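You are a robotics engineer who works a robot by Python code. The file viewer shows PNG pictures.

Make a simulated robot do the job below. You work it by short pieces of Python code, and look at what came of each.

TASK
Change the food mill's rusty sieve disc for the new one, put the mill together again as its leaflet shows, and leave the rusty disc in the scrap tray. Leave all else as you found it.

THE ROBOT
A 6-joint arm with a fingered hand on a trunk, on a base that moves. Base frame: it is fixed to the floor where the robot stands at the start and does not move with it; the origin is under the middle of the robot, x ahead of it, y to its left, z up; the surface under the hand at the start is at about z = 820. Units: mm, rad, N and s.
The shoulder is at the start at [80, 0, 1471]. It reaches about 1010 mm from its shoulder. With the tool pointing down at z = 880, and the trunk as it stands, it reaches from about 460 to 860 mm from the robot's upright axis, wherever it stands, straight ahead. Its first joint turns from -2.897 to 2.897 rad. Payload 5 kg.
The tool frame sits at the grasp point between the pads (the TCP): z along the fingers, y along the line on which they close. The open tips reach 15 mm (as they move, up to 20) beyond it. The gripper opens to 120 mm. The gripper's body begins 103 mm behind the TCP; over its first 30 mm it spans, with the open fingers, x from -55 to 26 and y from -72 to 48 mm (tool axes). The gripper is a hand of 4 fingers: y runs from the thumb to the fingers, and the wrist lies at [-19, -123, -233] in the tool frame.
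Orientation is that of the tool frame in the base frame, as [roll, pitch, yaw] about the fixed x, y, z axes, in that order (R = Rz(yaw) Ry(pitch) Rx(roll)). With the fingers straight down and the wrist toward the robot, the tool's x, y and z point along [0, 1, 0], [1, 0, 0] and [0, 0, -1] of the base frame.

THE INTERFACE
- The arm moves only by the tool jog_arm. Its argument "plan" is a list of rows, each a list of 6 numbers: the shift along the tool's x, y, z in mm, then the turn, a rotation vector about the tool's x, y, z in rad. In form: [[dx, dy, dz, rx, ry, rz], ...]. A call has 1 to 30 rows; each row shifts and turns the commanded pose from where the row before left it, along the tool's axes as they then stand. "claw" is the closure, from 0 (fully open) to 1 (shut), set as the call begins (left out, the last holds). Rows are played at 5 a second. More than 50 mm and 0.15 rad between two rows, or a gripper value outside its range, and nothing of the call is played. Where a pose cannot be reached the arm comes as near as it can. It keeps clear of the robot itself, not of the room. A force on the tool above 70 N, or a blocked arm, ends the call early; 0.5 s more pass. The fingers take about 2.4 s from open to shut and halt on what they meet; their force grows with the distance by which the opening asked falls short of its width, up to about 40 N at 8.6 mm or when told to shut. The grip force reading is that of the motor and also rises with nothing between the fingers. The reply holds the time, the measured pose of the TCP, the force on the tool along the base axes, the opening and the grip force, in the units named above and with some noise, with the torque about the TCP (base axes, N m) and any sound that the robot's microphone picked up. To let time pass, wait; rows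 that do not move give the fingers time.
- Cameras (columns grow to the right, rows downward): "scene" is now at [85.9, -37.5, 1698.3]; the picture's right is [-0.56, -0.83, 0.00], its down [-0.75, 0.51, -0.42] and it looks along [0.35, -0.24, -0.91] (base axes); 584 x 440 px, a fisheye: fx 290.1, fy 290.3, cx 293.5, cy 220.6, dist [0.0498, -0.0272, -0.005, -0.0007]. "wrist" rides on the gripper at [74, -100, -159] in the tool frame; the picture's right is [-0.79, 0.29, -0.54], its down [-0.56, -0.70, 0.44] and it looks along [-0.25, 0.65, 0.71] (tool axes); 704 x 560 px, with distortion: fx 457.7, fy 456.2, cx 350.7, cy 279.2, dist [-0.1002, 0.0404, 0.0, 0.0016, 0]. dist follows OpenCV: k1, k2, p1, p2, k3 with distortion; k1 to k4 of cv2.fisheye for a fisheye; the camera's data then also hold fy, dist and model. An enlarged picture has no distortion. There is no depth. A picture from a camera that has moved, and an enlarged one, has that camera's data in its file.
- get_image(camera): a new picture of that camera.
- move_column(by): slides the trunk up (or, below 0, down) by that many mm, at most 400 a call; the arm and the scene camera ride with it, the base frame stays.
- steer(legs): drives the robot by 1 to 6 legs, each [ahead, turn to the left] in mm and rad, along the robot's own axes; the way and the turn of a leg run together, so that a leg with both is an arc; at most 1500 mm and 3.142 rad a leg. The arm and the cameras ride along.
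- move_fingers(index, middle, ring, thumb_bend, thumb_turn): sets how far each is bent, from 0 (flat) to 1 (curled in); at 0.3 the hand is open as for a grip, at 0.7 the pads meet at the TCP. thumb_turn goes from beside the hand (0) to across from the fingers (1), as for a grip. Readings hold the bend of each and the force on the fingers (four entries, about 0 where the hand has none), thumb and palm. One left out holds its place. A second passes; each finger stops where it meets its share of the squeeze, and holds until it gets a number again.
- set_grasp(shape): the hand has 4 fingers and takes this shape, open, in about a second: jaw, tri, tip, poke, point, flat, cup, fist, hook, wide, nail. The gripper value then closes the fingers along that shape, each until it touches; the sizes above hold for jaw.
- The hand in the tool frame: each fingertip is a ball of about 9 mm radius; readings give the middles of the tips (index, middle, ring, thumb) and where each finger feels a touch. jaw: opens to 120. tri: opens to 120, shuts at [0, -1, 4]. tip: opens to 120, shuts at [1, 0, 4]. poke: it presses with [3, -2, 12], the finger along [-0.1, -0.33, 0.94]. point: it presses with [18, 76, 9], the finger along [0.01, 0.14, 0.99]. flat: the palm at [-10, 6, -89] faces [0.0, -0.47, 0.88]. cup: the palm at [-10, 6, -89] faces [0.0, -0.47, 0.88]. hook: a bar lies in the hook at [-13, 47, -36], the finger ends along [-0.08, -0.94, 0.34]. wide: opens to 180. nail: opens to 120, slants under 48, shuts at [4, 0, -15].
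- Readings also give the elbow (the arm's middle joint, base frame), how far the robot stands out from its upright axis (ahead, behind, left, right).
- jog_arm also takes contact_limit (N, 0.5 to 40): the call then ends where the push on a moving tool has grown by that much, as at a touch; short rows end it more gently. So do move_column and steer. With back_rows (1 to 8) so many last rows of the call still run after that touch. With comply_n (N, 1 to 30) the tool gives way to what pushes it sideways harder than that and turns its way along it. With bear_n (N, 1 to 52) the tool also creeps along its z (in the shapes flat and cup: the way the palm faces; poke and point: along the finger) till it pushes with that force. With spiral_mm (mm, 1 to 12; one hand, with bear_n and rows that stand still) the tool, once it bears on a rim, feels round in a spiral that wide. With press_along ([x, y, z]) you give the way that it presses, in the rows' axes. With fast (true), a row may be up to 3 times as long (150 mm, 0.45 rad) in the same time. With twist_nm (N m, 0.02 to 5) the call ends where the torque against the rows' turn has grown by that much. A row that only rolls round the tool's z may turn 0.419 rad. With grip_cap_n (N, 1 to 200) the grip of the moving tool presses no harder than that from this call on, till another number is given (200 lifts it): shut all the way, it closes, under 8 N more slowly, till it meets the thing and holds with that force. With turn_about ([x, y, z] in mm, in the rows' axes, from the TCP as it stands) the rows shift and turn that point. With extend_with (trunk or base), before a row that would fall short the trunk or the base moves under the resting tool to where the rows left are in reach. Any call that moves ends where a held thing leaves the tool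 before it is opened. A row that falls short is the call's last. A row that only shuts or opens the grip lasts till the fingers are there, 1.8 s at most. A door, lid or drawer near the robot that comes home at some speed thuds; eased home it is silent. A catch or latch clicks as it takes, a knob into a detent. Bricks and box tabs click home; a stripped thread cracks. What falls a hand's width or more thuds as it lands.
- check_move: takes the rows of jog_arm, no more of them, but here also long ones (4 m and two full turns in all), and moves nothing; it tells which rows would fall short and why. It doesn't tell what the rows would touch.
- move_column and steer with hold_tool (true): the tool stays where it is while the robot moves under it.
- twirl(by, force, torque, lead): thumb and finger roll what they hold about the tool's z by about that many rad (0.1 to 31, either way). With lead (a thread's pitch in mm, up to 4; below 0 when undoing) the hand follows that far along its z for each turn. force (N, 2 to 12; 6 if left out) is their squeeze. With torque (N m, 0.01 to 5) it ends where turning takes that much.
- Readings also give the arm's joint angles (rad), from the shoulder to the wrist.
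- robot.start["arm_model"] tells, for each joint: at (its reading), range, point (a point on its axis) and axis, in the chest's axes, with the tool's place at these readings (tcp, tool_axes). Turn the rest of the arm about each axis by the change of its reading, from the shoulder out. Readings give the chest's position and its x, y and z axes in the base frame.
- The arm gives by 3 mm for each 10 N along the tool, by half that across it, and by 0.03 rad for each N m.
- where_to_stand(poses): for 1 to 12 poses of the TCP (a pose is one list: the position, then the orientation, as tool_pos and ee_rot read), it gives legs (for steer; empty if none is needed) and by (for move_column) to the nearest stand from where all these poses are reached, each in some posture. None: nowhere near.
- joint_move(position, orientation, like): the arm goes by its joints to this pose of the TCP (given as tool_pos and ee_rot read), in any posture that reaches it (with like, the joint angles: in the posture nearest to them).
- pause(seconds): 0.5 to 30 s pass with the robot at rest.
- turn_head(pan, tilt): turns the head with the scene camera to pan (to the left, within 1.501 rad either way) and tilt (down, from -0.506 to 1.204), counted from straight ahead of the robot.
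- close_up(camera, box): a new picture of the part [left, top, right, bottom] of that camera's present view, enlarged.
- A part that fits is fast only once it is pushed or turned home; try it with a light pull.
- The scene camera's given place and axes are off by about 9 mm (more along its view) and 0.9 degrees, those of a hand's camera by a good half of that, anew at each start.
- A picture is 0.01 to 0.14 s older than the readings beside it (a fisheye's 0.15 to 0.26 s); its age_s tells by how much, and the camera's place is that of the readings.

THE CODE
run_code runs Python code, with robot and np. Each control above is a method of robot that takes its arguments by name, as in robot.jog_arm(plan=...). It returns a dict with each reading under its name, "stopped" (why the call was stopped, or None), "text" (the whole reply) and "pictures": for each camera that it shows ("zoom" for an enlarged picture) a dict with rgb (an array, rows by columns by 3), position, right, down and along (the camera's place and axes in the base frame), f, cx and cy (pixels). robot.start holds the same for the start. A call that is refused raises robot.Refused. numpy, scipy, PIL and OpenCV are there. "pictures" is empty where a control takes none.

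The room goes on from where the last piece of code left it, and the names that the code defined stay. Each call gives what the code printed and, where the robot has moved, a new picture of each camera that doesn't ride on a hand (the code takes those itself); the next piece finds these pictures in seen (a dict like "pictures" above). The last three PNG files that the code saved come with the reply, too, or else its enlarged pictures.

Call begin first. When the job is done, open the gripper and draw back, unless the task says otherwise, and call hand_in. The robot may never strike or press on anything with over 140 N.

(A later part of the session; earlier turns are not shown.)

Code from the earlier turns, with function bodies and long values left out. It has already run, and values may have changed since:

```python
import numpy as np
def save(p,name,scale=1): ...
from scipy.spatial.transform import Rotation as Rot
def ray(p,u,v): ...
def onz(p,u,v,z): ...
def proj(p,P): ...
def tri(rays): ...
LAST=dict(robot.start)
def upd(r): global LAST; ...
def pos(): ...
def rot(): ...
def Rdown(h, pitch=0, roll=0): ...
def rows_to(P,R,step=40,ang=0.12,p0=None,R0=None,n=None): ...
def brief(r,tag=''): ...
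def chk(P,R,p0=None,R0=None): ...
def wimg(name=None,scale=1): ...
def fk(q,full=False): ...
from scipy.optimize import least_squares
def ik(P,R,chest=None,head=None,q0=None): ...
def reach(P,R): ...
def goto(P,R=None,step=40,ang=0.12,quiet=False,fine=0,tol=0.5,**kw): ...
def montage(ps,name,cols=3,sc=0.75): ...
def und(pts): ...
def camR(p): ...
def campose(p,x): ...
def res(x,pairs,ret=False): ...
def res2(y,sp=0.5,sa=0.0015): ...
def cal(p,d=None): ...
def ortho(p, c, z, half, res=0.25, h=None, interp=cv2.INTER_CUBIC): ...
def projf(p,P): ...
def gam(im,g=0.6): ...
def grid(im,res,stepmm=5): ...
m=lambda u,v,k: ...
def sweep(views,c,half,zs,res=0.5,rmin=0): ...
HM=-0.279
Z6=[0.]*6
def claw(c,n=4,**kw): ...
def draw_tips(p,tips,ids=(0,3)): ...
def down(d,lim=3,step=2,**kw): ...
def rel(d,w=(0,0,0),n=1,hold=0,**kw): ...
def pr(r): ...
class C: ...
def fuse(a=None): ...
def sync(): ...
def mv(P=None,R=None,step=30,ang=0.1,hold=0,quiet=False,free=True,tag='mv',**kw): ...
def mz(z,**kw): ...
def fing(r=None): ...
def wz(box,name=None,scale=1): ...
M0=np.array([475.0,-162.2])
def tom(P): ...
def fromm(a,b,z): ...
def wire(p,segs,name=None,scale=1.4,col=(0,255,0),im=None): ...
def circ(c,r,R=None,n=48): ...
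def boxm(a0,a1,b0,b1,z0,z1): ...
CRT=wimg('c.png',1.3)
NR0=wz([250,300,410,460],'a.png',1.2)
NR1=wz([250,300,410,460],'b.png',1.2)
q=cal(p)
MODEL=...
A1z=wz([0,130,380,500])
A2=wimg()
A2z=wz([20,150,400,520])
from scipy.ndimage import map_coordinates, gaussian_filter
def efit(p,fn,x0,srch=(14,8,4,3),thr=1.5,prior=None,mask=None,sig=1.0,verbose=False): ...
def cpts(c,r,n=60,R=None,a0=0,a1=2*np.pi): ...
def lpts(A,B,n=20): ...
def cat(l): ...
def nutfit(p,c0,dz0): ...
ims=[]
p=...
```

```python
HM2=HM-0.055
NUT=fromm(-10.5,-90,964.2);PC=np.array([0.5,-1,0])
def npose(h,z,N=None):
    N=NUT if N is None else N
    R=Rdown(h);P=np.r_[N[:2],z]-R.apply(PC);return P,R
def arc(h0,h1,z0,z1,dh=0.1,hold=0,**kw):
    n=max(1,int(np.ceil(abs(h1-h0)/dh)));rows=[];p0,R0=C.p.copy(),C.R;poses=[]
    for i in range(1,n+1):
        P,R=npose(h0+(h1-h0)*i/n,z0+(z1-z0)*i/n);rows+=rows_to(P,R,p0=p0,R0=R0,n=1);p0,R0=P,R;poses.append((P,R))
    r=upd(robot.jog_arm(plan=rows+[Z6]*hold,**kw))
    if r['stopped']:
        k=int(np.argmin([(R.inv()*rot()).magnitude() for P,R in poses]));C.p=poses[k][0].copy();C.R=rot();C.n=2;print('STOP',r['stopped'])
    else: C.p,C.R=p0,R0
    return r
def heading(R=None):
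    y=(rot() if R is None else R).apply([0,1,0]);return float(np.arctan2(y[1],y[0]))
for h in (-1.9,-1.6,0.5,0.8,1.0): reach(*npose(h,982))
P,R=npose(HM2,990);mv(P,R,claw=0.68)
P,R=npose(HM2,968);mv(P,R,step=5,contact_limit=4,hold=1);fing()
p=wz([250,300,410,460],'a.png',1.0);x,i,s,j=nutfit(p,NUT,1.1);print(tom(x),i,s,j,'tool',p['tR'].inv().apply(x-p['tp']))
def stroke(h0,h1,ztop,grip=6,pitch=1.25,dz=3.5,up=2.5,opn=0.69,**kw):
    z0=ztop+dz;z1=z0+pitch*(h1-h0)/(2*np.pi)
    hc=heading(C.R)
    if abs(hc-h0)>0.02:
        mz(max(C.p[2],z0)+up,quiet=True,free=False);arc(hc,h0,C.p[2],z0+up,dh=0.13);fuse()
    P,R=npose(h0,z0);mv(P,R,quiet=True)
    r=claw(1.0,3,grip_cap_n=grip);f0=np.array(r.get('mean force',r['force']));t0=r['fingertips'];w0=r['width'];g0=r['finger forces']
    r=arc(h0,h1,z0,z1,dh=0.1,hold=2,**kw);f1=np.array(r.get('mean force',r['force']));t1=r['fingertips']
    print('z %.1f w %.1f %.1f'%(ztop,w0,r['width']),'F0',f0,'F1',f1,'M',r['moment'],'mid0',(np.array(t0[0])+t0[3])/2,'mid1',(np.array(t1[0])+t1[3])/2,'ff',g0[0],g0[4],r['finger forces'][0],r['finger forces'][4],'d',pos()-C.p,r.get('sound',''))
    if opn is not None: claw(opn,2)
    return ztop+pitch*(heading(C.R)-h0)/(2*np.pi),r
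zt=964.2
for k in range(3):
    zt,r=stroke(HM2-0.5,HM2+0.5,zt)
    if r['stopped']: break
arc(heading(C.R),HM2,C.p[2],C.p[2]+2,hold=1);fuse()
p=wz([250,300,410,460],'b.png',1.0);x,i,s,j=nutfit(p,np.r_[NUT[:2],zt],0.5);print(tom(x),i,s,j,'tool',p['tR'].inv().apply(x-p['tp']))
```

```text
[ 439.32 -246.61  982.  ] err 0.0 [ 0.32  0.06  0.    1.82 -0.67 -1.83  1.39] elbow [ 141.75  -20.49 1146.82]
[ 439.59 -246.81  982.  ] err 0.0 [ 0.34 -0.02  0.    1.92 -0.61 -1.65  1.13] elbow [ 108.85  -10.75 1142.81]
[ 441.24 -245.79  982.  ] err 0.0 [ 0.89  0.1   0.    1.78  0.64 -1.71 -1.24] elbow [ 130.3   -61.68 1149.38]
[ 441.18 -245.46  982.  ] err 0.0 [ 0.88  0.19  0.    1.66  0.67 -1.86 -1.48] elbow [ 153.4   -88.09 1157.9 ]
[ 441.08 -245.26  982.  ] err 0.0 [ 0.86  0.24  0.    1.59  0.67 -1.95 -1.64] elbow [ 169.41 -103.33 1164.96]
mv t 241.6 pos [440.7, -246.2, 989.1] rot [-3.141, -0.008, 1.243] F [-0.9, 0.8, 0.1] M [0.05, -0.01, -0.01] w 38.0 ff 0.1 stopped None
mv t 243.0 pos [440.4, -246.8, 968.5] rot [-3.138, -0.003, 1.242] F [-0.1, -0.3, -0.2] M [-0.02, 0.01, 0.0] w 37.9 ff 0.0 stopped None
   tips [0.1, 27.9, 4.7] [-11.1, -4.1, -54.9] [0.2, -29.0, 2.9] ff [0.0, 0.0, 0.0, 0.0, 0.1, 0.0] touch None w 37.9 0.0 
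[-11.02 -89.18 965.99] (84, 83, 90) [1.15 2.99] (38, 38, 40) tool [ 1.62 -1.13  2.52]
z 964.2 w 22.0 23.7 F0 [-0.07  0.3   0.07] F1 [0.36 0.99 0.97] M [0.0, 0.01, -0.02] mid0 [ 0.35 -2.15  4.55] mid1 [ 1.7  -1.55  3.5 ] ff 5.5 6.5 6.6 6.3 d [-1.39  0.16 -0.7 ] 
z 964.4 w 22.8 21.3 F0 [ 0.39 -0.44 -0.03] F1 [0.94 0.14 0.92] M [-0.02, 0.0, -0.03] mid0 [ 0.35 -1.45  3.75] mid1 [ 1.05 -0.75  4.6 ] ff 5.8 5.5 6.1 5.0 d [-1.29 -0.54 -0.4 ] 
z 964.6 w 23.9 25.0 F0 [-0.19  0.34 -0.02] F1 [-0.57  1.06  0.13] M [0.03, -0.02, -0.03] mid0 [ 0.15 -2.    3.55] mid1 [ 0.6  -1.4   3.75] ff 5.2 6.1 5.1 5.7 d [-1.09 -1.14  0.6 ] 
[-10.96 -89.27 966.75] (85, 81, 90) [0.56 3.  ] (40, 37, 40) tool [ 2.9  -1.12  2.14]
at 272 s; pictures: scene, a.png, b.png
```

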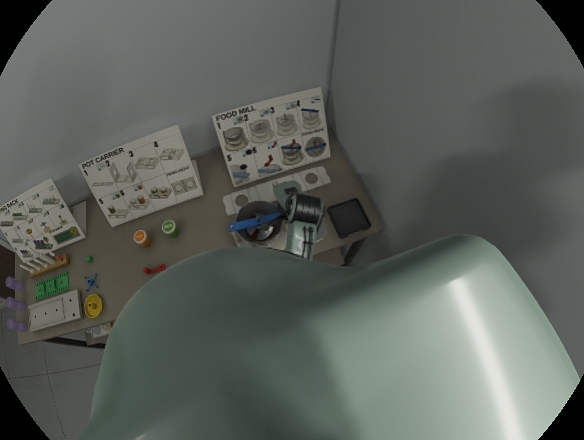

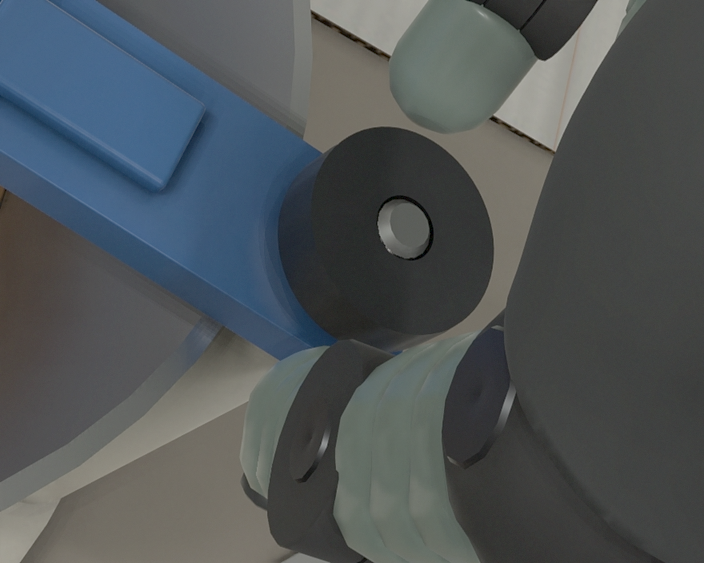

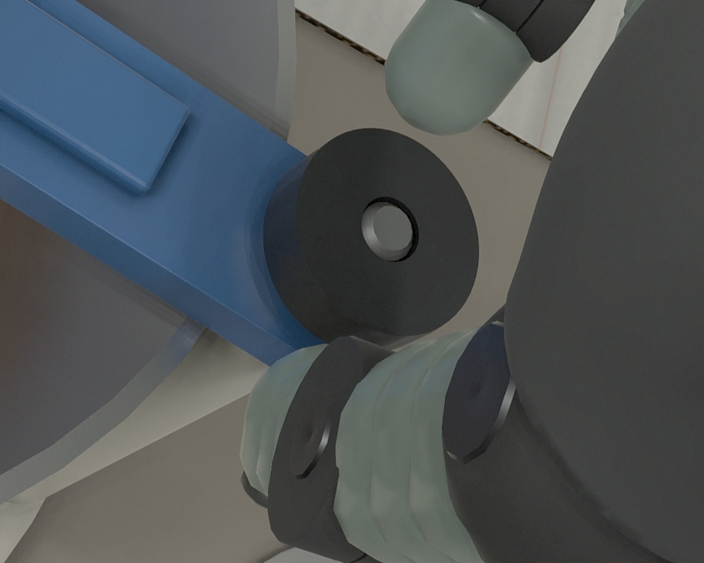

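```python
NUT=fromm(-10.8,-89.4,964.2)
def look_nut(name,dz):
    global zt
    arc(heading(C.R),HM2,max(C.p[2],zt+5),zt+5,hold=1,dh=0.13);fuse()
    p=wz([250,300,410,460],name,1.0);x,i=efit(cal(p),lambda x:cpts(x,14,90),np.r_[NUT[:2],zt+1.5],prior=[5,5,3]);print('nut',tom(x),i,'tool',p['tR'].inv().apply(x-p['tp']));return p,x
for k in range(9):
    zt,r=stroke(HM2-0.6,HM2+0.55,zt)
    if r['stopped'] or np.linalg.norm(r['force'])>4: break
look_nut('a.png',0)
```

```text
z 964.8 w 24.3 23.6 F0 [ 0.46 -0.29 -0.03] F1 [ 0.01  0.06 -0.31] M [0.0, -0.01, -0.05] mid0 [ 0.4 -1.1  3.7] mid1 [ 0.4 -1.1  3.7] ff 5.9 4.9 5.4 5.5 d [-1.08  1.44 -1.13] 
z 965.0 w 21.9 20.9 F0 [ 0.69 -1.02  0.15] F1 [ 2.32 -0.91  0.74] M [0.04, 0.0, -0.03] mid0 [ 1.7  -0.9   4.85] mid1 [ 1.1  -1.3   4.65] ff 7.6 4.7 6.5 4.5 d [-2.18  0.34 -0.65] 
nut [-11.85 -89.45 965.53] (84, 83, 90) tool [-0.04 -0.02  4.17]
at 292 s; pictures: scene, a.png
```

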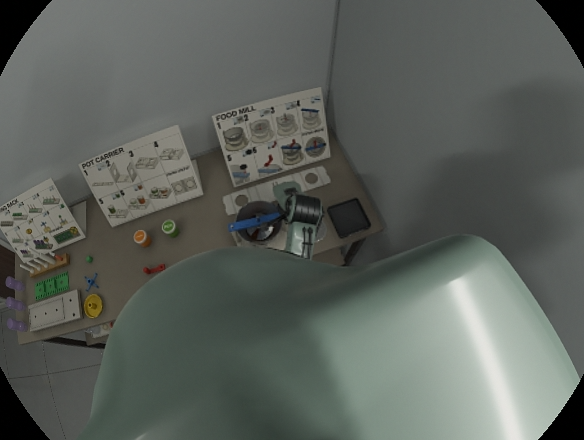

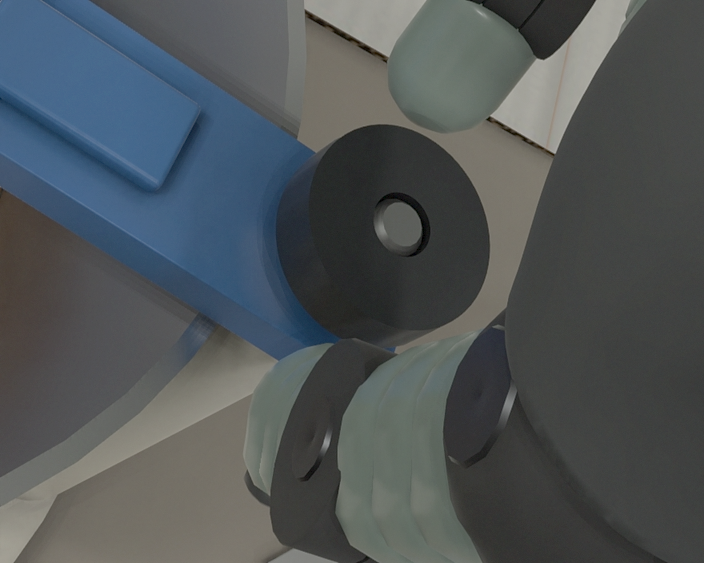

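```python
def arc(h0,h1,z0,z1,dh=0.1,hold=0,off=(0,0,0),**kw):
    n=max(1,int(np.ceil(abs(h1-h0)/dh)));rows=[];p0,R0=C.p.copy(),C.R;poses=[]
    for i in range(1,n+1):
        P,R=npose(h0+(h1-h0)*i/n,z0+(z1-z0)*i/n);P=P+np.array(off)*min(1,i/3);rows+=rows_to(P,R,p0=p0,R0=R0,n=1);p0,R0=P,R;poses.append((P,R))
    r=upd(robot.jog_arm(plan=rows+[Z6]*hold,**kw))
    if r['stopped']:
        k=int(np.argmin([(R.inv()*rot()).magnitude() for P,R in poses]));C.p=poses[k][0].copy();C.R=rot();C.n=2;print('STOP',r['stopped'])
    else: C.p,C.R=p0,R0
    return r
for k in range(8):
    zt,r=stroke(HM2-0.6,HM2+0.55,zt,off=(0.7,0,0))
    if r['stopped'] or np.linalg.norm(r['mean force'])>4.5: break
p,x=look_nut('a.png',0)
```

```text
z 965.3 w 23.7 23.9 F0 [ 0.03 -0.29  0.21] F1 [-0.5  -0.84  0.55] M [0.01, -0.02, -0.04] mid0 [ 0.85 -1.6   4.25] mid1 [ 1.15 -2.05  4.15] ff 5.9 5.4 5.2 5.3 d [-1.48  0.24 -0.98] 
z 965.5 w 25.8 23.9 F0 [ 0.85 -0.82  0.51] F1 [-0.27 -0.88  0.23] M [-0.03, 0.0, -0.02] mid0 [ 0.4  -1.2   3.75] mid1 [ 0.35 -2.2   4.  ] ff 6.7 4.0 5.3 5.0 d [-1.28  0.24 -0.31] 
z 965.7 w 23.2 23.3 F0 [ 0.89 -1.11  0.21] F1 [ 0.05 -2.92  0.27] M [-0.01, 0.03, 0.01] mid0 [ 0.65 -0.75  4.4 ] mid1 [ 0.95 -1.8   4.  ] ff 6.8 4.2 4.9 5.9 d [-1.08  1.24 -0.24] 
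z 965.9 w 22.6 22.1 F0 [ 0.22 -0.77  0.38] F1 [-2.05 -0.87 -0.85] M [-0.04, -0.01, 0.0] mid0 [ 1.2  -0.35  3.85] mid1 [ 1.4 -2.   4.3] ff 6.2 4.8 3.8 6.1 d [-1.78  0.24 -1.47] 
z 966.2 w 19.9 19.7 F0 [ 0.2  -0.1   0.14] F1 [-1.98 -1.69  0.65] M [0.01, 0.02, -0.02] mid0 [ 1.   -0.95  4.3 ] mid1 [ 1.45 -1.95  4.6 ] ff 6.8 6.4 5.1 7.9 d [-2.08 -0.06 -0.4 ] 
z 966.4 w 24.7 25.0 F0 [ 0.56 -0.5   0.24] F1 [-0.39  0.82 -0.07] M [0.02, 0.02, -0.02] mid0 [ 0.6 -1.2  4. ] mid1 [ 0.4 -1.1  4.2] ff 6.0 4.9 5.6 5.5 d [-2.98  0.74 -0.83] 
z 966.6 w 23.2 22.5 F0 [ 0.23 -0.39  0.08] F1 [-1.19 -0.28  0.84] M [-0.02, -0.03, -0.05] mid0 [ 0.35 -1.4   4.  ] mid1 [ 0.55 -2.05  4.5 ] ff 6.1 4.9 5.2 6.2 d [-0.58  0.64 -0.76] 
z 966.9 w 24.4 24.3 F0 [-0.3   0.47  0.17] F1 [-1.35 -0.56 -1.13] M [0.01, -0.02, -0.06] mid0 [ 0.35 -0.55  4.4 ] mid1 [ 0.75 -1.    3.6 ] ff 4.6 6.0 4.2 5.7 d [-1.38  0.14 -1.18] 
nut [-10.83 -89.97 968.47] (81, 78, 90) tool [-0.8   3.25  3.43]
at 371 s; pictures: scene, a.png
```

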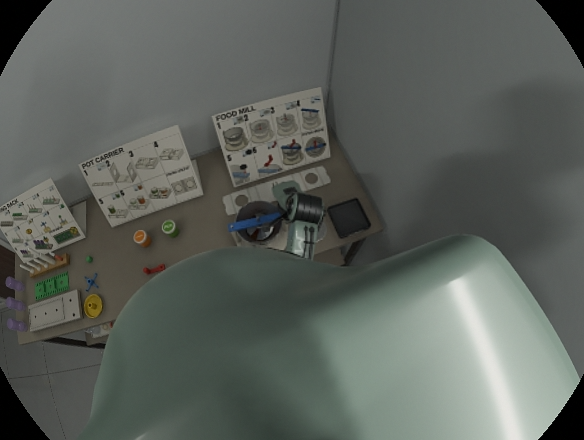

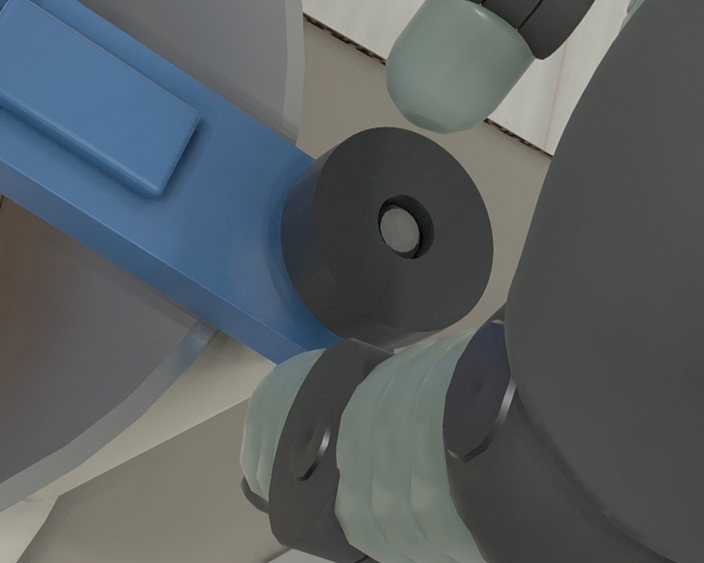

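```python
for k in range(6):
    zt,r=stroke(-1.3,0.6,zt,off=(0.2,0,0))
    if r['stopped'] or np.linalg.norm(r['mean force'])>4.5: break
p,x=look_nut('a.png',0);print(zt)
```

```text
z 967.1 w 24.1 24.3 F0 [-0.41  0.28 -0.11] F1 [-0.76 -2.4   0.06] M [-0.03, -0.01, -0.02] mid0 [ 0.7  -0.4   3.75] mid1 [ 0.35 -1.75  4.4 ] ff 5.2 6.6 4.4 6.3 d [-1.51 -0.18 -0.66] 
z 967.5 w 25.5 24.8 F0 [-0.3   0.23  0.09] F1 [-1.94 -0.53  0.64] M [-0.01, 0.01, -0.04] mid0 [0.1  0.2  4.35] mid1 [ 0.9  -0.45  3.8 ] ff 4.7 5.1 2.9 5.7 d [-2.01 -0.28  0.06] 
z 967.8 w 25.7 25.2 F0 [ 0.1  -0.28  0.23] F1 [-0.39 -1.17  2.3 ] M [0.05, 0.01, 0.01] mid0 [ 0.5 -0.7  4.2] mid1 [ 0.55 -0.9   3.8 ] ff 5.4 4.2 4.3 5.1 d [-1.11  1.12 -0.32] 
z 968.2 w 23.0 23.2 F0 [ 0.3  -1.48  0.23] F1 [ 1.2  -3.14 -0.14] M [0.02, 0.02, -0.04] mid0 [ 0.7  -1.05  3.55] mid1 [ 0.6  -1.25  3.55] ff 7.3 4.7 4.8 5.6 d [-1.51  0.02 -0.5 ] 
z 968.6 w 24.1 23.5 F0 [ 0.56 -1.47  0.41] F1 [ 1.36 -0.26 -0.36] M [0.01, -0.03, -0.01] mid0 [ 0.1  -1.3   4.25] mid1 [ 0.7 -1.9  4.1] ff 7.0 4.5 4.1 3.1 d [-2.21  0.92 -2.07] 
z 969.0 w 23.9 26.4 F0 [ 0.38 -0.39  0.  ] F1 [ 1.8  -2.29  0.29] M [-0.01, 0.01, -0.01] mid0 [ 0.3  -1.05  4.1 ] mid1 [ 0.3  -1.05  4.1 ] ff 5.4 4.6 4.4 4.7 d [-2.31  1.82 -1.65] 
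nut [-11.87 -89.61 967.76] (81, 80, 90) tool [-0.48  1.36  5.43]
969.3526412826004
at 447 s; pictures: scene, a.png
```

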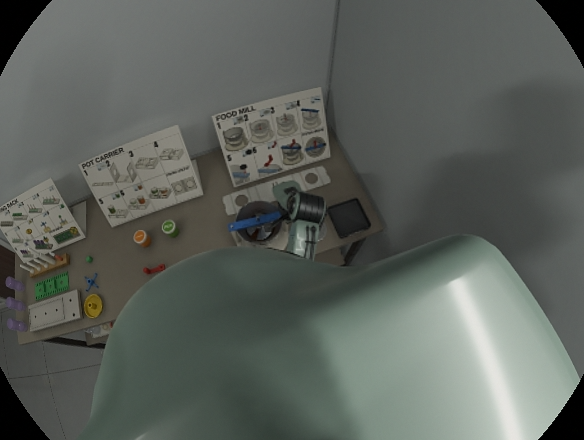

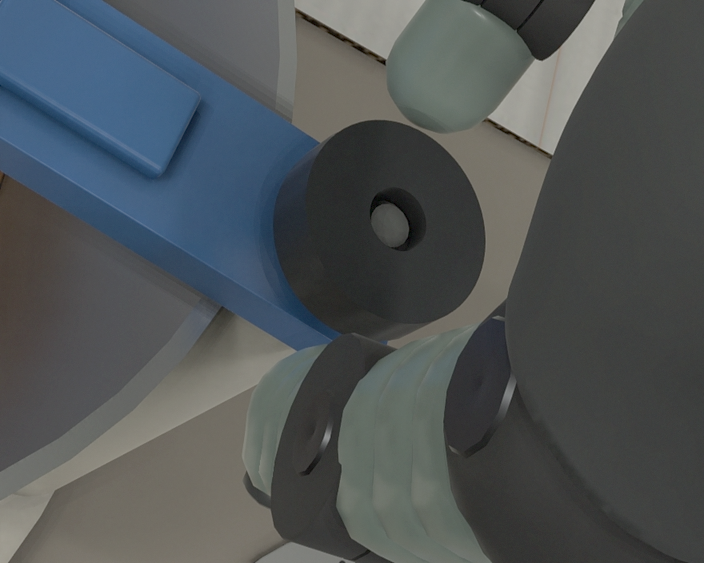

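```python
zt=967.8
NUT=fromm(-11.3,-89.6,964.2)
P,R=npose(HM2,zt+1.5);mv(P,R,step=2,contact_limit=4)
r=claw(1.0,4,grip_cap_n=8);brief(r);fing();print(r.get('mean force'))
pa=wz([250,300,410,460],'a.png',1.0)
r=mz(C.p[2]+3,step=0.5,contact_limit=2.5,free=False,hold=3);fing();print(r.get('mean force'))
pb=wz([250,300,410,460],'b.png',1.0)
```

```text
mv t 447.8 pos [437.9, -243.6, 968.6] rot [-3.14, -0.002, 1.239] F [0.0, -0.5, -0.3] M [0.0, 0.02, 0.0] w 35.2 ff 0.1 stopped None
 t 449.7 pos [438.4, -243.9, 968.8] rot [-3.14, 0.0, 1.239] F [1.5, -0.7, 0.7] M [-0.05, 0.0, 0.02] w 23.6 ff 8.1 stopped None
   tips [0.9, 21.0, 5.4] [-11.8, -3.9, -68.4] [-0.2, -21.4, 3.1] ff [8.0, 0.0, 0.0, 0.0, 6.5, 0.1] touch [[2.4, 15.6, 4.2], None, None, [-1.2, -13.6, 2.9]] w 23.6 8.1 
[0.91, -0.02, 0.07]
mv t 451.7 pos [439.6, -245.3, 971.3] rot [-3.14, -0.002, 1.239] F [0.6, -0.6, -0.2] M [0.01, -0.01, 0.0] w 23.3 ff 8.3 stopped None
   tips [0.9, 21.0, 5.4] [-11.0, -2.5, -68.9] [-0.2, -21.4, 3.1] ff [7.4, 0.0, 0.1, 0.1, 7.4, 0.0] touch [[2.1, 14.4, 3.8], None, None, [-0.3, -13.0, 3.2]] w 23.3 8.3 
[0.11, 0.29, 0.26]
at 452 s; pictures: scene, a.png, b.png
```

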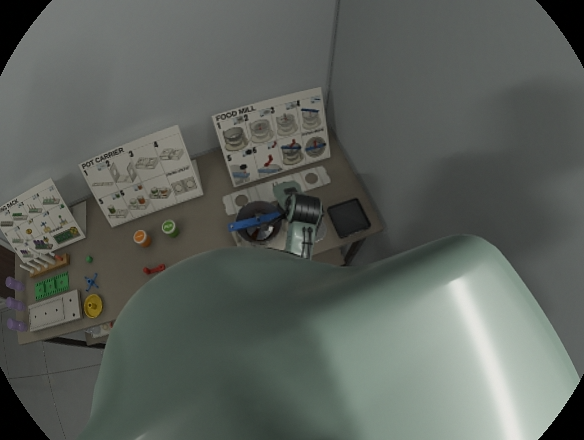

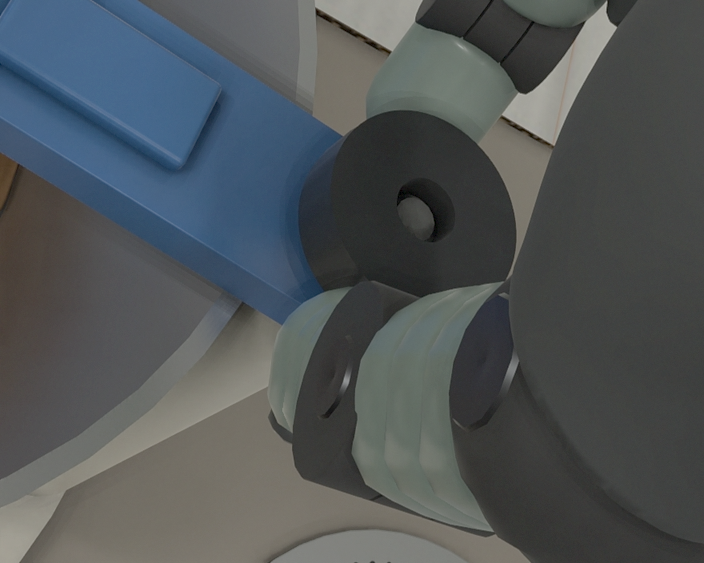

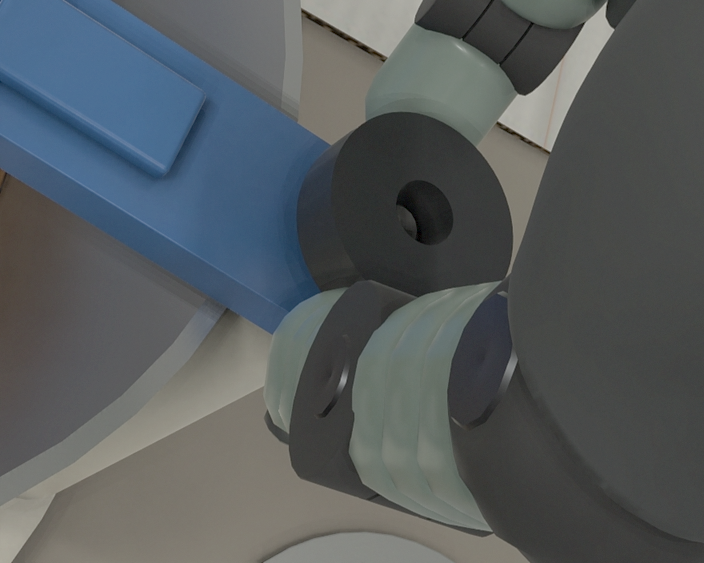

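```python
r=mz(985,step=2,contact_limit=3);fing()
mz(1005,step=10)
ps=wz([220,330,400,510],'a.png',1.2)
x,i=efit(cal(ps),lambda x:cpts(x,14,90,R=ps['tR']),ps['tp']+ps['tR'].apply([0,0,1]),prior=[5,5,3]);print('nut in tool',ps['tR'].inv().apply(x-ps['tp']),i)
mv(fromm(-10,240,1005),Rdown(HM),step=25)
mz(850,step=20,hold=1);fing()
p=wimg('b.png',1.3)
q=cal(CRT);print('crank hub',tom(onz(q,363/1.3,522/1.3,831.5)),'knob',tom(onz(q,265/1.3,432/1.3,853)))
```

```text
mv t 453.6 pos [438.1, -245.7, 983.2] rot [-3.14, 0.0, 1.239] F [0.6, -0.5, 0.6] M [-0.01, -0.03, -0.01] w 23.3 ff 8.0 stopped None
   tips [0.9, 21.0, 5.4] [-11.0, -2.5, -68.9] [-0.2, -21.4, 3.1] ff [7.4, 0.0, 0.0, 0.0, 7.4, 0.0] touch [[2.2, 14.1, 4.7], None, None, [-0.4, -12.9, 2.4]] w 23.3 8.0 
mv t 454.5 pos [436.7, -244.2, 1003.8] rot [-3.14, 0.0, 1.237] F [-0.9, -0.4, 0.0] M [0.01, 0.03, 0.0] w 23.3 ff 7.8 stopped None
nut in tool [-0.65  2.13  0.56] (75, 63, 90)
mv t 457.8 pos [532.4, 72.0, 1005.7] rot [-3.139, 0.0, 1.292] F [0.2, -0.2, -0.1] M [0.01, -0.01, -0.01] w 23.1 ff 7.9 stopped None
mv t 459.8 pos [532.2, 72.4, 847.0] rot [-3.138, -0.002, 1.292] F [0.6, -0.3, -0.1] M [-0.02, 0.03, -0.03] w 22.4 ff 7.7 stopped None
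   tips [1.7, 19.4, 3.9] [-11.0, -2.5, -68.9] [0.1, -22.4, 4.2] ff [7.1, 0.0, 0.1, 0.0, 7.1, 0.1] touch [[2.0, 13.5, 5.5], None, None, [0.3, -13.6, 3.9]] w 22.4 7.7 
crank hub [-11.07 389.97 831.5 ] knob [ -9.65 446.53 853.  ]
at 460 s; pictures: scene, a.png, b.png
```

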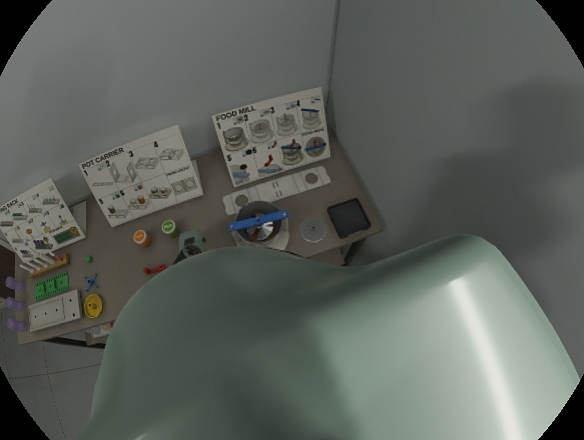

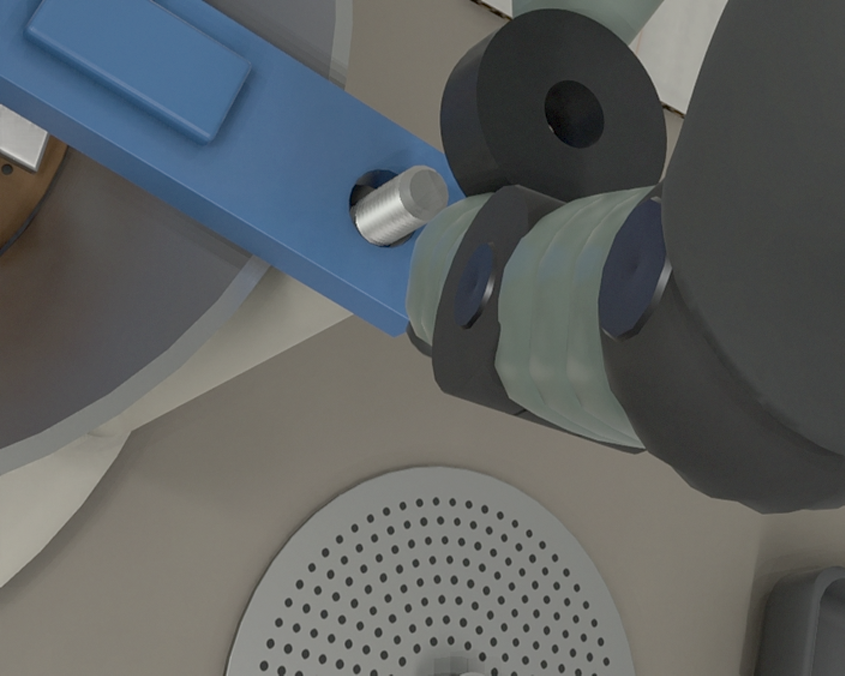

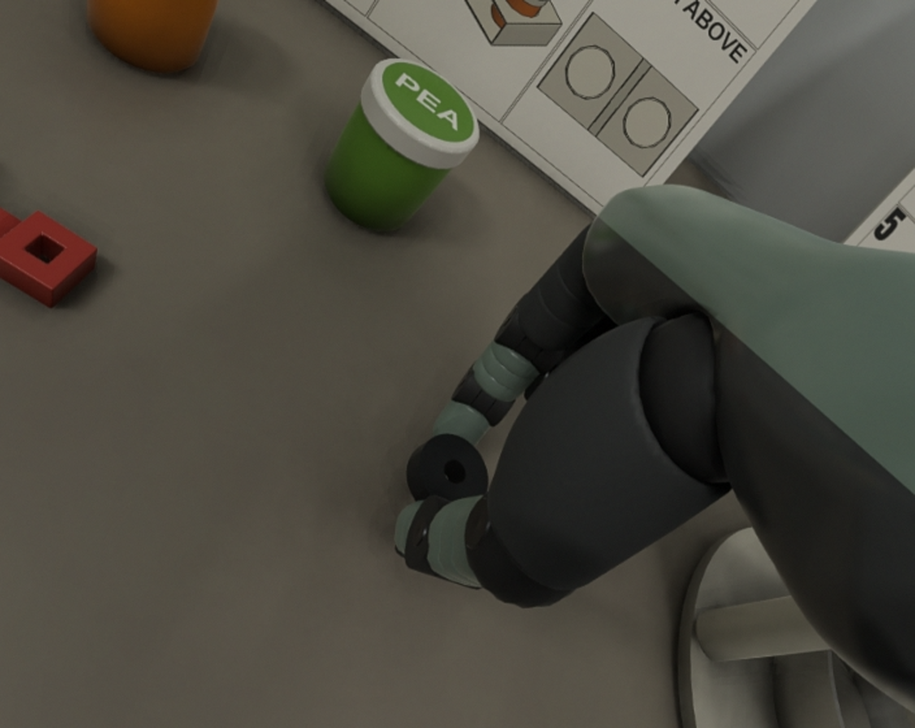

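```python
mv(fromm(-11,240,842),step=5)
r=mz(830,step=1,contact_limit=2.5,free=False);fing()
r=claw(0.68,6);brief(r);fing()
z2=wz([230,280,430,480],'a.png',1.0)
mz(890,step=15,hold=1)
NT=wimg('b.png',1.3)
pz=wz([200,330,380,510]);x,i=efit(cal(pz),lambda x:cpts(x,14,90),fromm(-10,240,830),prior=[5,5,3],srch=(25,14,8,4));print(tom(x),i);NUT_T=x
wire(cal(pz),[circ(x,14)],'c.png',1.0)
```

```text
mv t 460.5 pos [530.7, 72.2, 840.7] rot [-3.138, -0.002, 1.294] F [1.0, 0.8, -0.4] M [-0.02, 0.03, -0.01] w 22.4 ff 7.7 stopped None
mv t 462.7 pos [529.4, 71.4, 837.3] rot [-3.139, -0.002, 1.292] F [1.0, 0.4, -0.6] M [-0.01, -0.02, 0.04] w 22.4 ff 8.0 stopped stopped in row 8: the force on the tool changed by as much as was asked; the commanded pose now lies on the row's line, as far along as the tool got
   tips [1.7, 19.4, 3.9] [-11.0, -2.5, -68.9] [0.1, -22.4, 4.2] ff [7.7, 0.1, 0.1, 0.1, 7.4, 0.0] touch [[2.0, 14.2, 5.2], None, None, [0.8, -13.8, 3.5]] w 22.4 8.0 
 t 465.0 pos [529.5, 71.4, 837.4] rot [-3.139, -0.002, 1.292] F [0.4, -0.8, 0.7] M [0.01, 0.0, 0.0] w 36.9 ff 0.0 stopped None
   tips [0.2, 28.4, 5.2] [-12.0, -3.8, -56.2] [0.1, -30.3, 4.0] ff [0.6, 0.1, 0.1, 0.1, 0.1, 0.1] touch [[3.6, 30.0, 16.0], None, None, None] w 36.9 0.0 
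mv t 466.5 pos [529.5, 73.6, 889.4] rot [-3.138, -0.002, 1.292] F [-0.5, -0.1, 0.0] M [-0.01, -0.04, 0.0] w 38.6 ff 0.0 stopped None
[-13.67 241.97 830.62] (81, 71, 90)
at 466 s; pictures: scene, a.png, b.png, c.png
```

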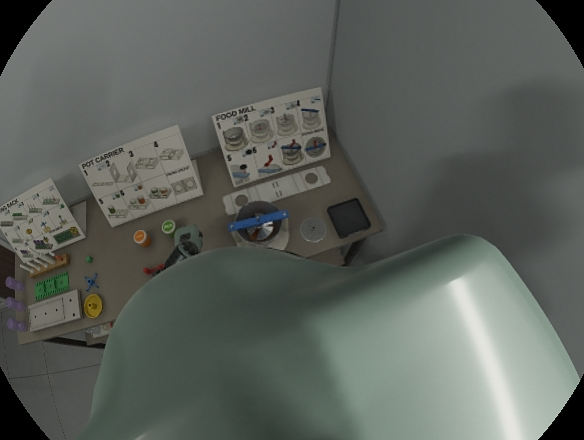

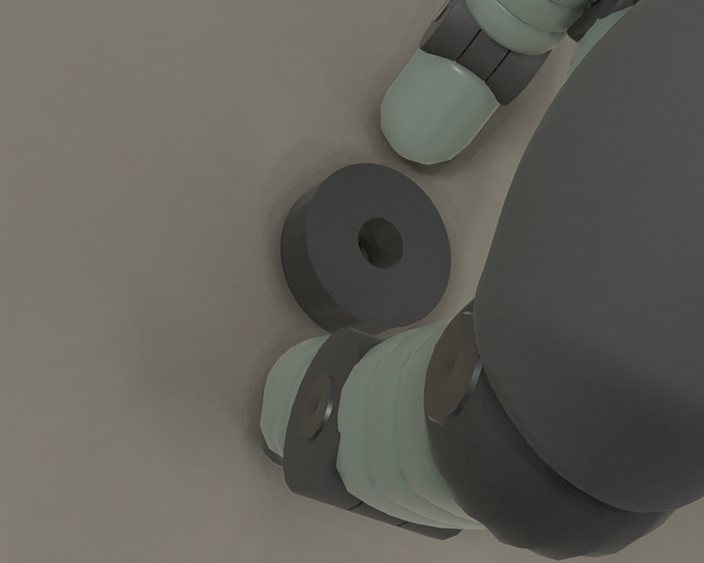

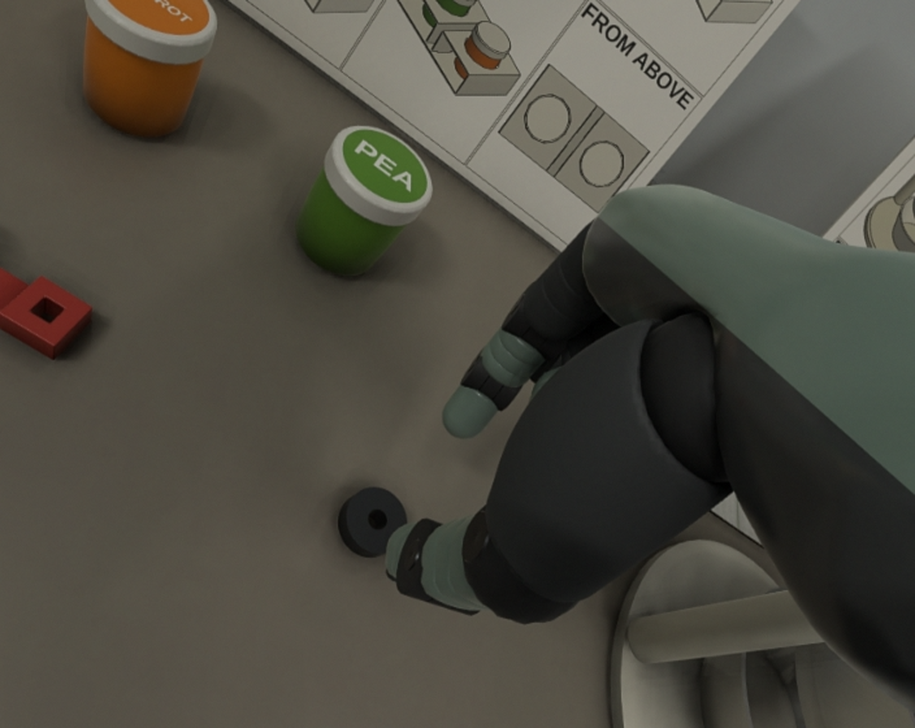

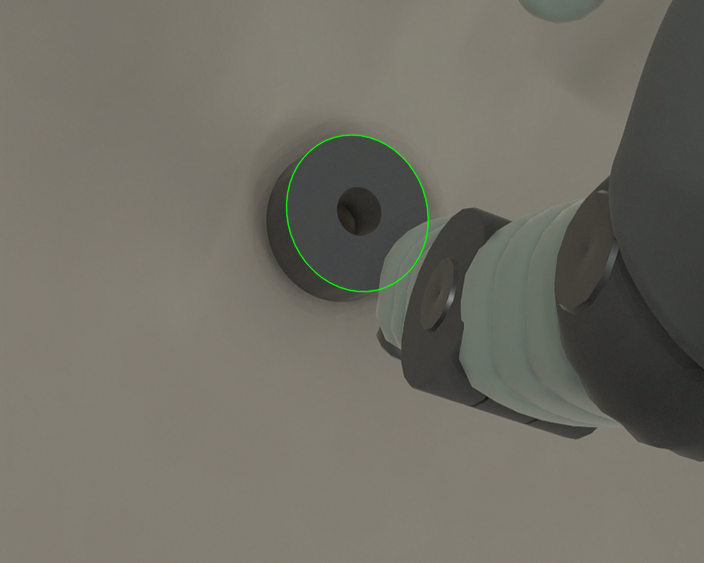

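```python
mz(1020,step=30)
upd(robot.set_grasp(shape='tri'));claw(0.62,4)
mv(fromm(-35,-85,1020),Rdown(HM),hold=1)
B1=wz([0,130,380,500],'a.png',1.5)
mv(fromm(-45,-45,1035),Rdown(HM),hold=1)
B2=wz([0,130,400,520],'b.png',1.5)
def frame(x):
    # x: cx,cy,z,yaw,(roll about a),(pitch about b)
    R=Rot.from_euler('z',x[3])
    if len(x)>4: R=R*Rot.from_rotvec([x[4],x[5] if len(x)>5 else 0,0])
    return np.array(x[:3],float),R
def barpts(x,hw=13,hl=100):
    c,R=frame(x)
    l=[lpts([hw,-97,0],[hw,-12,0],25),lpts([hw,12,0],[hw,97,0],25),lpts([-hw,-97,0],[-hw,97,0],50),lpts([-hw+2,hl,0],[hw-2,hl,0],10),lpts([-hw+2,-hl,0],[hw-2,-hl,0],10),lpts([-hw,-97,-8],[-hw,97,-8],30)]
    P,T=cat(l);return R.apply(P)+c,R.apply(T)
def barwire(x,hw=13,hl=100):
    c,R=frame(x);cs=[(-hw,-hl),(hw,-hl),(hw,hl),(-hw,hl),(-hw,-hl)]
    return [R.apply([[a,b,z] for a,b in cs])+c for z in (0,-8)]+[circ(R.apply([0,b,0])+c,r,R) for b,r in ((88,6),(0,6),(-88,5.5))]
ims=[]
for p in (B1,B2):
    x,i=efit(cal(p),barpts,np.r_[fromm(-6,-1.5,952.5),HM2],srch=(8,5,3,3),prior=[5,5,3,0.05]);print(tom(x[:3]),x[3],i)
    ims.append(wire(cal(p),barwire(x),scale=1.3))
montage(ims,'c.png',cols=2,sc=1)
```

```text
mv t 468.0 pos [530.1, 70.8, 1018.5] rot [-3.139, -0.002, 1.292] F [0.4, -0.1, -1.0] M [0.0, -0.01, -0.02] w 38.6 ff 0.0 stopped None
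mv t 474.3 pos [415.3, -233.7, 1018.3] rot [-3.139, -0.002, 1.294] F [0.3, 0.9, -0.3] M [-0.01, -0.03, -0.05] w 45.6 ff 0.0 stopped None
mv t 475.2 pos [416.5, -193.9, 1032.3] rot [-3.142, 0.005, 1.292] F [-0.4, 0.3, -0.1] M [0.06, -0.04, 0.05] w 45.6 ff 0.0 stopped None
[ -3.94  -0.75 951.61] -0.34241304540500556 (150, 150, 150)
[ -3.95  -1.02 953.1 ] -0.3421418280631153 (148, 143, 150)
at 475 s; pictures: scene, a.png, b.png, c.png
```

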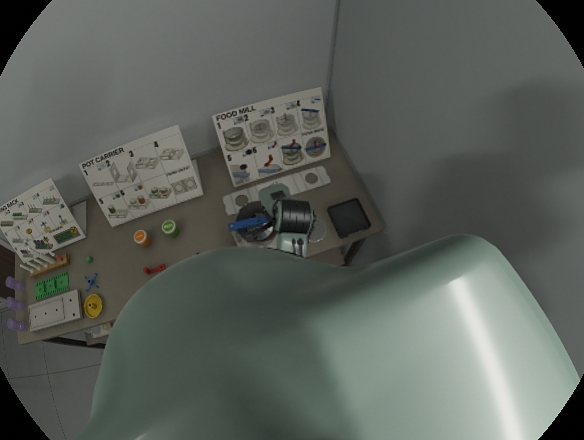

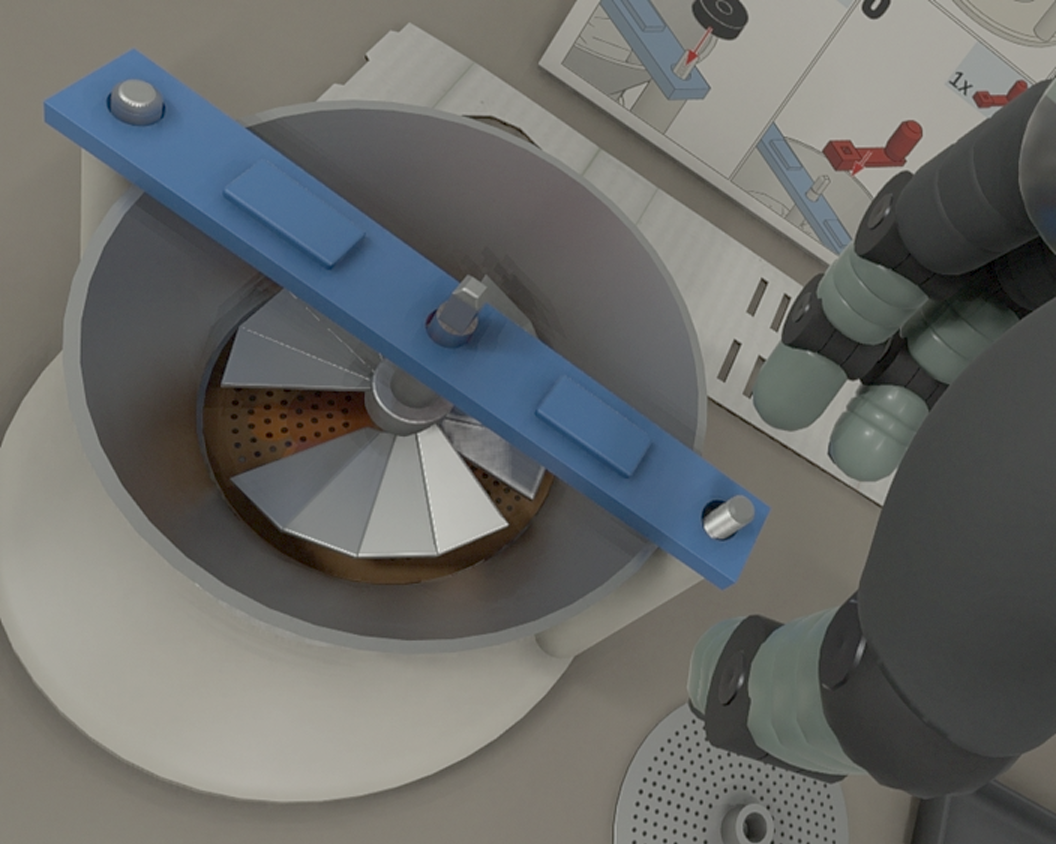

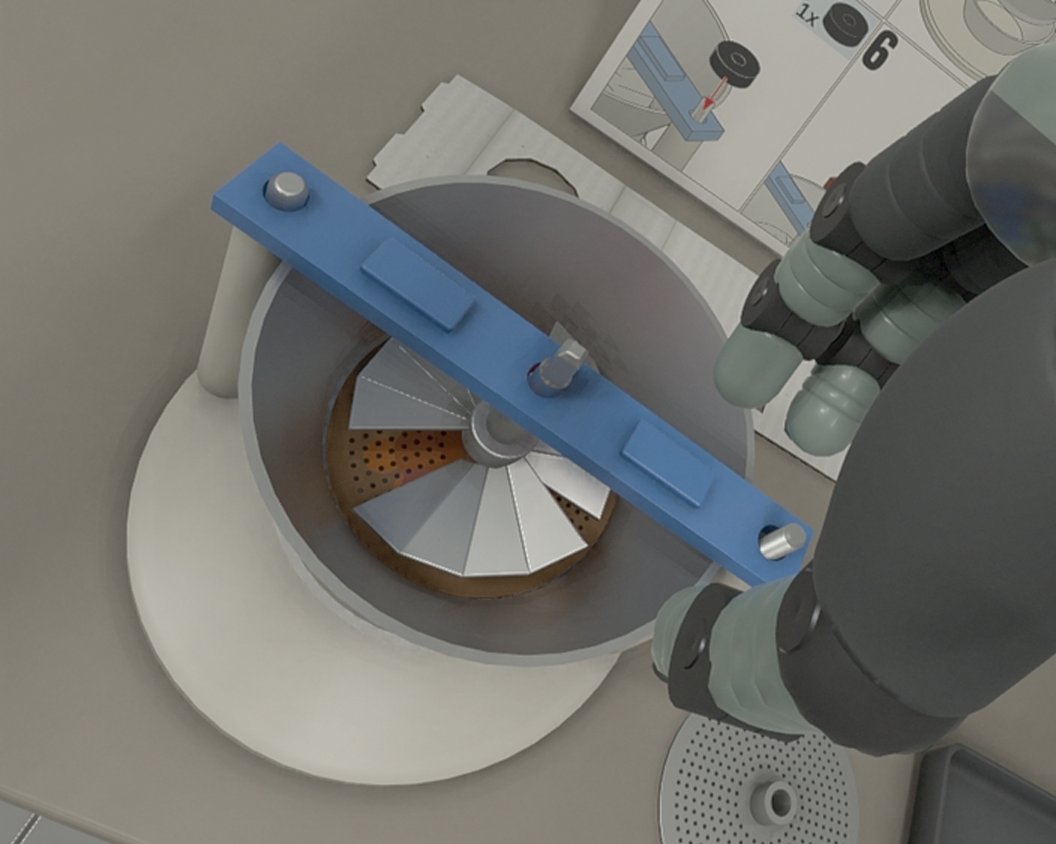

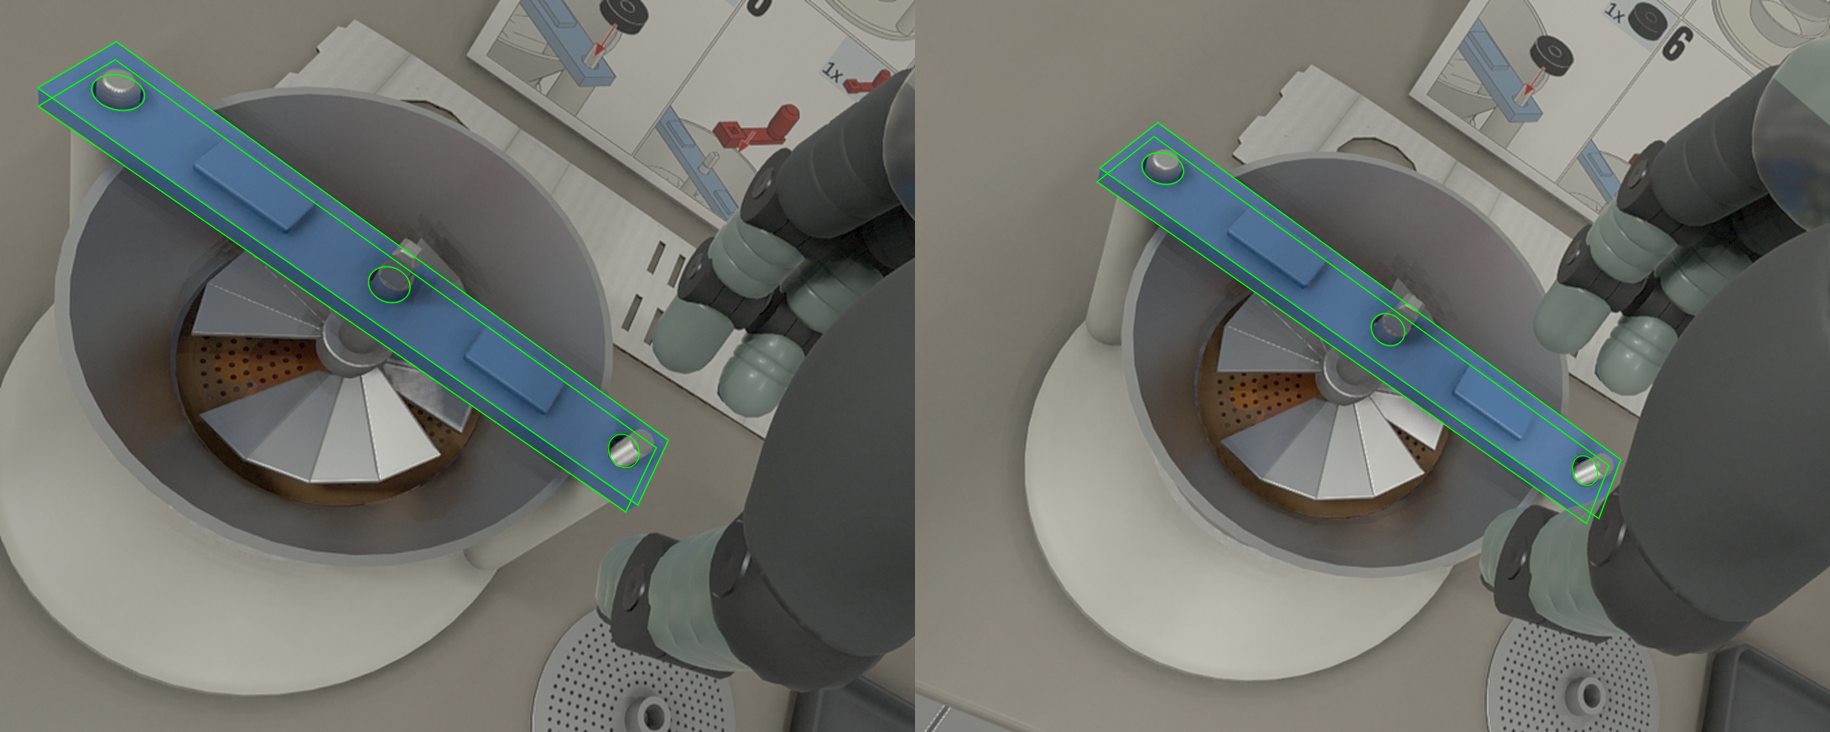

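```python
HB=-0.342;BC=fromm(-3.95,-0.9,952.4)
RB=Rdown(HB)
P=BC-RB.apply([0,-0.5,0])
mv(np.r_[P[:2],1000],RB)
mv(np.r_[P[:2],965],RB,step=10,contact_limit=5)
mv(np.r_[P[:2],952.8],RB,step=3,contact_limit=4,hold=1);fing()
r=claw(1.0,5,grip_cap_n=15);brief(r);fing();print(r['mean force'])
G1=wz([0,130,420,520],'a.png',1.3)
r=mz(960,step=1,contact_limit=5,free=False,hold=2);fing();print(r.get('mean force'))
G2=wz([0,130,420,520],'b.png',1.3)
```

```text
mv t 476.3 pos [469.7, -163.6, 999.6] rot [-3.138, 0.001, 1.229] F [0.1, 0.1, 0.5] M [0.0, 0.0, -0.02] w 45.6 ff 0.0 stopped None
mv t 478.0 pos [469.9, -163.0, 966.7] rot [-3.139, 0.0, 1.23] F [0.1, -0.6, -0.1] M [0.0, -0.03, 0.02] w 45.6 ff 0.1 stopped None
mv t 479.4 pos [470.7, -162.4, 953.3] rot [-3.139, 0.0, 1.23] F [0.5, -0.6, 0.0] M [0.01, -0.02, 0.01] w 45.6 ff 0.1 stopped None
   tips [11.6, 31.0, 4.9] [-10.7, 31.0, 4.2] [-0.1, -32.7, 2.4] ff [0.0, 0.1, 0.1, 0.0, 0.1, 0.0] touch None w 45.6 0.1 
 t 481.8 pos [470.9, -162.5, 953.1] rot [-3.139, 0.0, 1.23] F [0.5, 1.3, 0.1] M [0.0, -0.04, -0.04] w 21.2 ff 14.8 stopped None
   tips [11.3, 17.1, 5.2] [-11.9, 17.2, 5.7] [0.0, -22.9, 2.9] ff [7.1, 6.6, 0.0, 0.1, 13.2, 0.0] touch [[10.7, 10.2, 4.8], [-11.0, 9.6, 4.7], None, [-0.3, -15.3, 2.3]] w 21.2 14.8 
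[0.36, -0.12, 0.36]
mv t 484.0 pos [471.6, -161.0, 959.7] rot [-3.139, 0.0, 1.229] F [0.9, -0.4, -1.2] M [-0.01, 0.0, -0.04] w 21.0 ff 14.5 stopped None
   tips [11.3, 17.1, 5.2] [-11.9, 17.2, 5.7] [0.0, -22.9, 2.9] ff [7.1, 6.8, 0.0, 0.0, 12.9, 0.0] touch [[10.8, 10.6, 4.4], [-11.9, 10.0, 4.9], None, [0.2, -16.3, 3.5]] w 21.0 14.5 
[1.08, -0.81, -0.93]
at 484 s; pictures: scene, a.png, b.png
```

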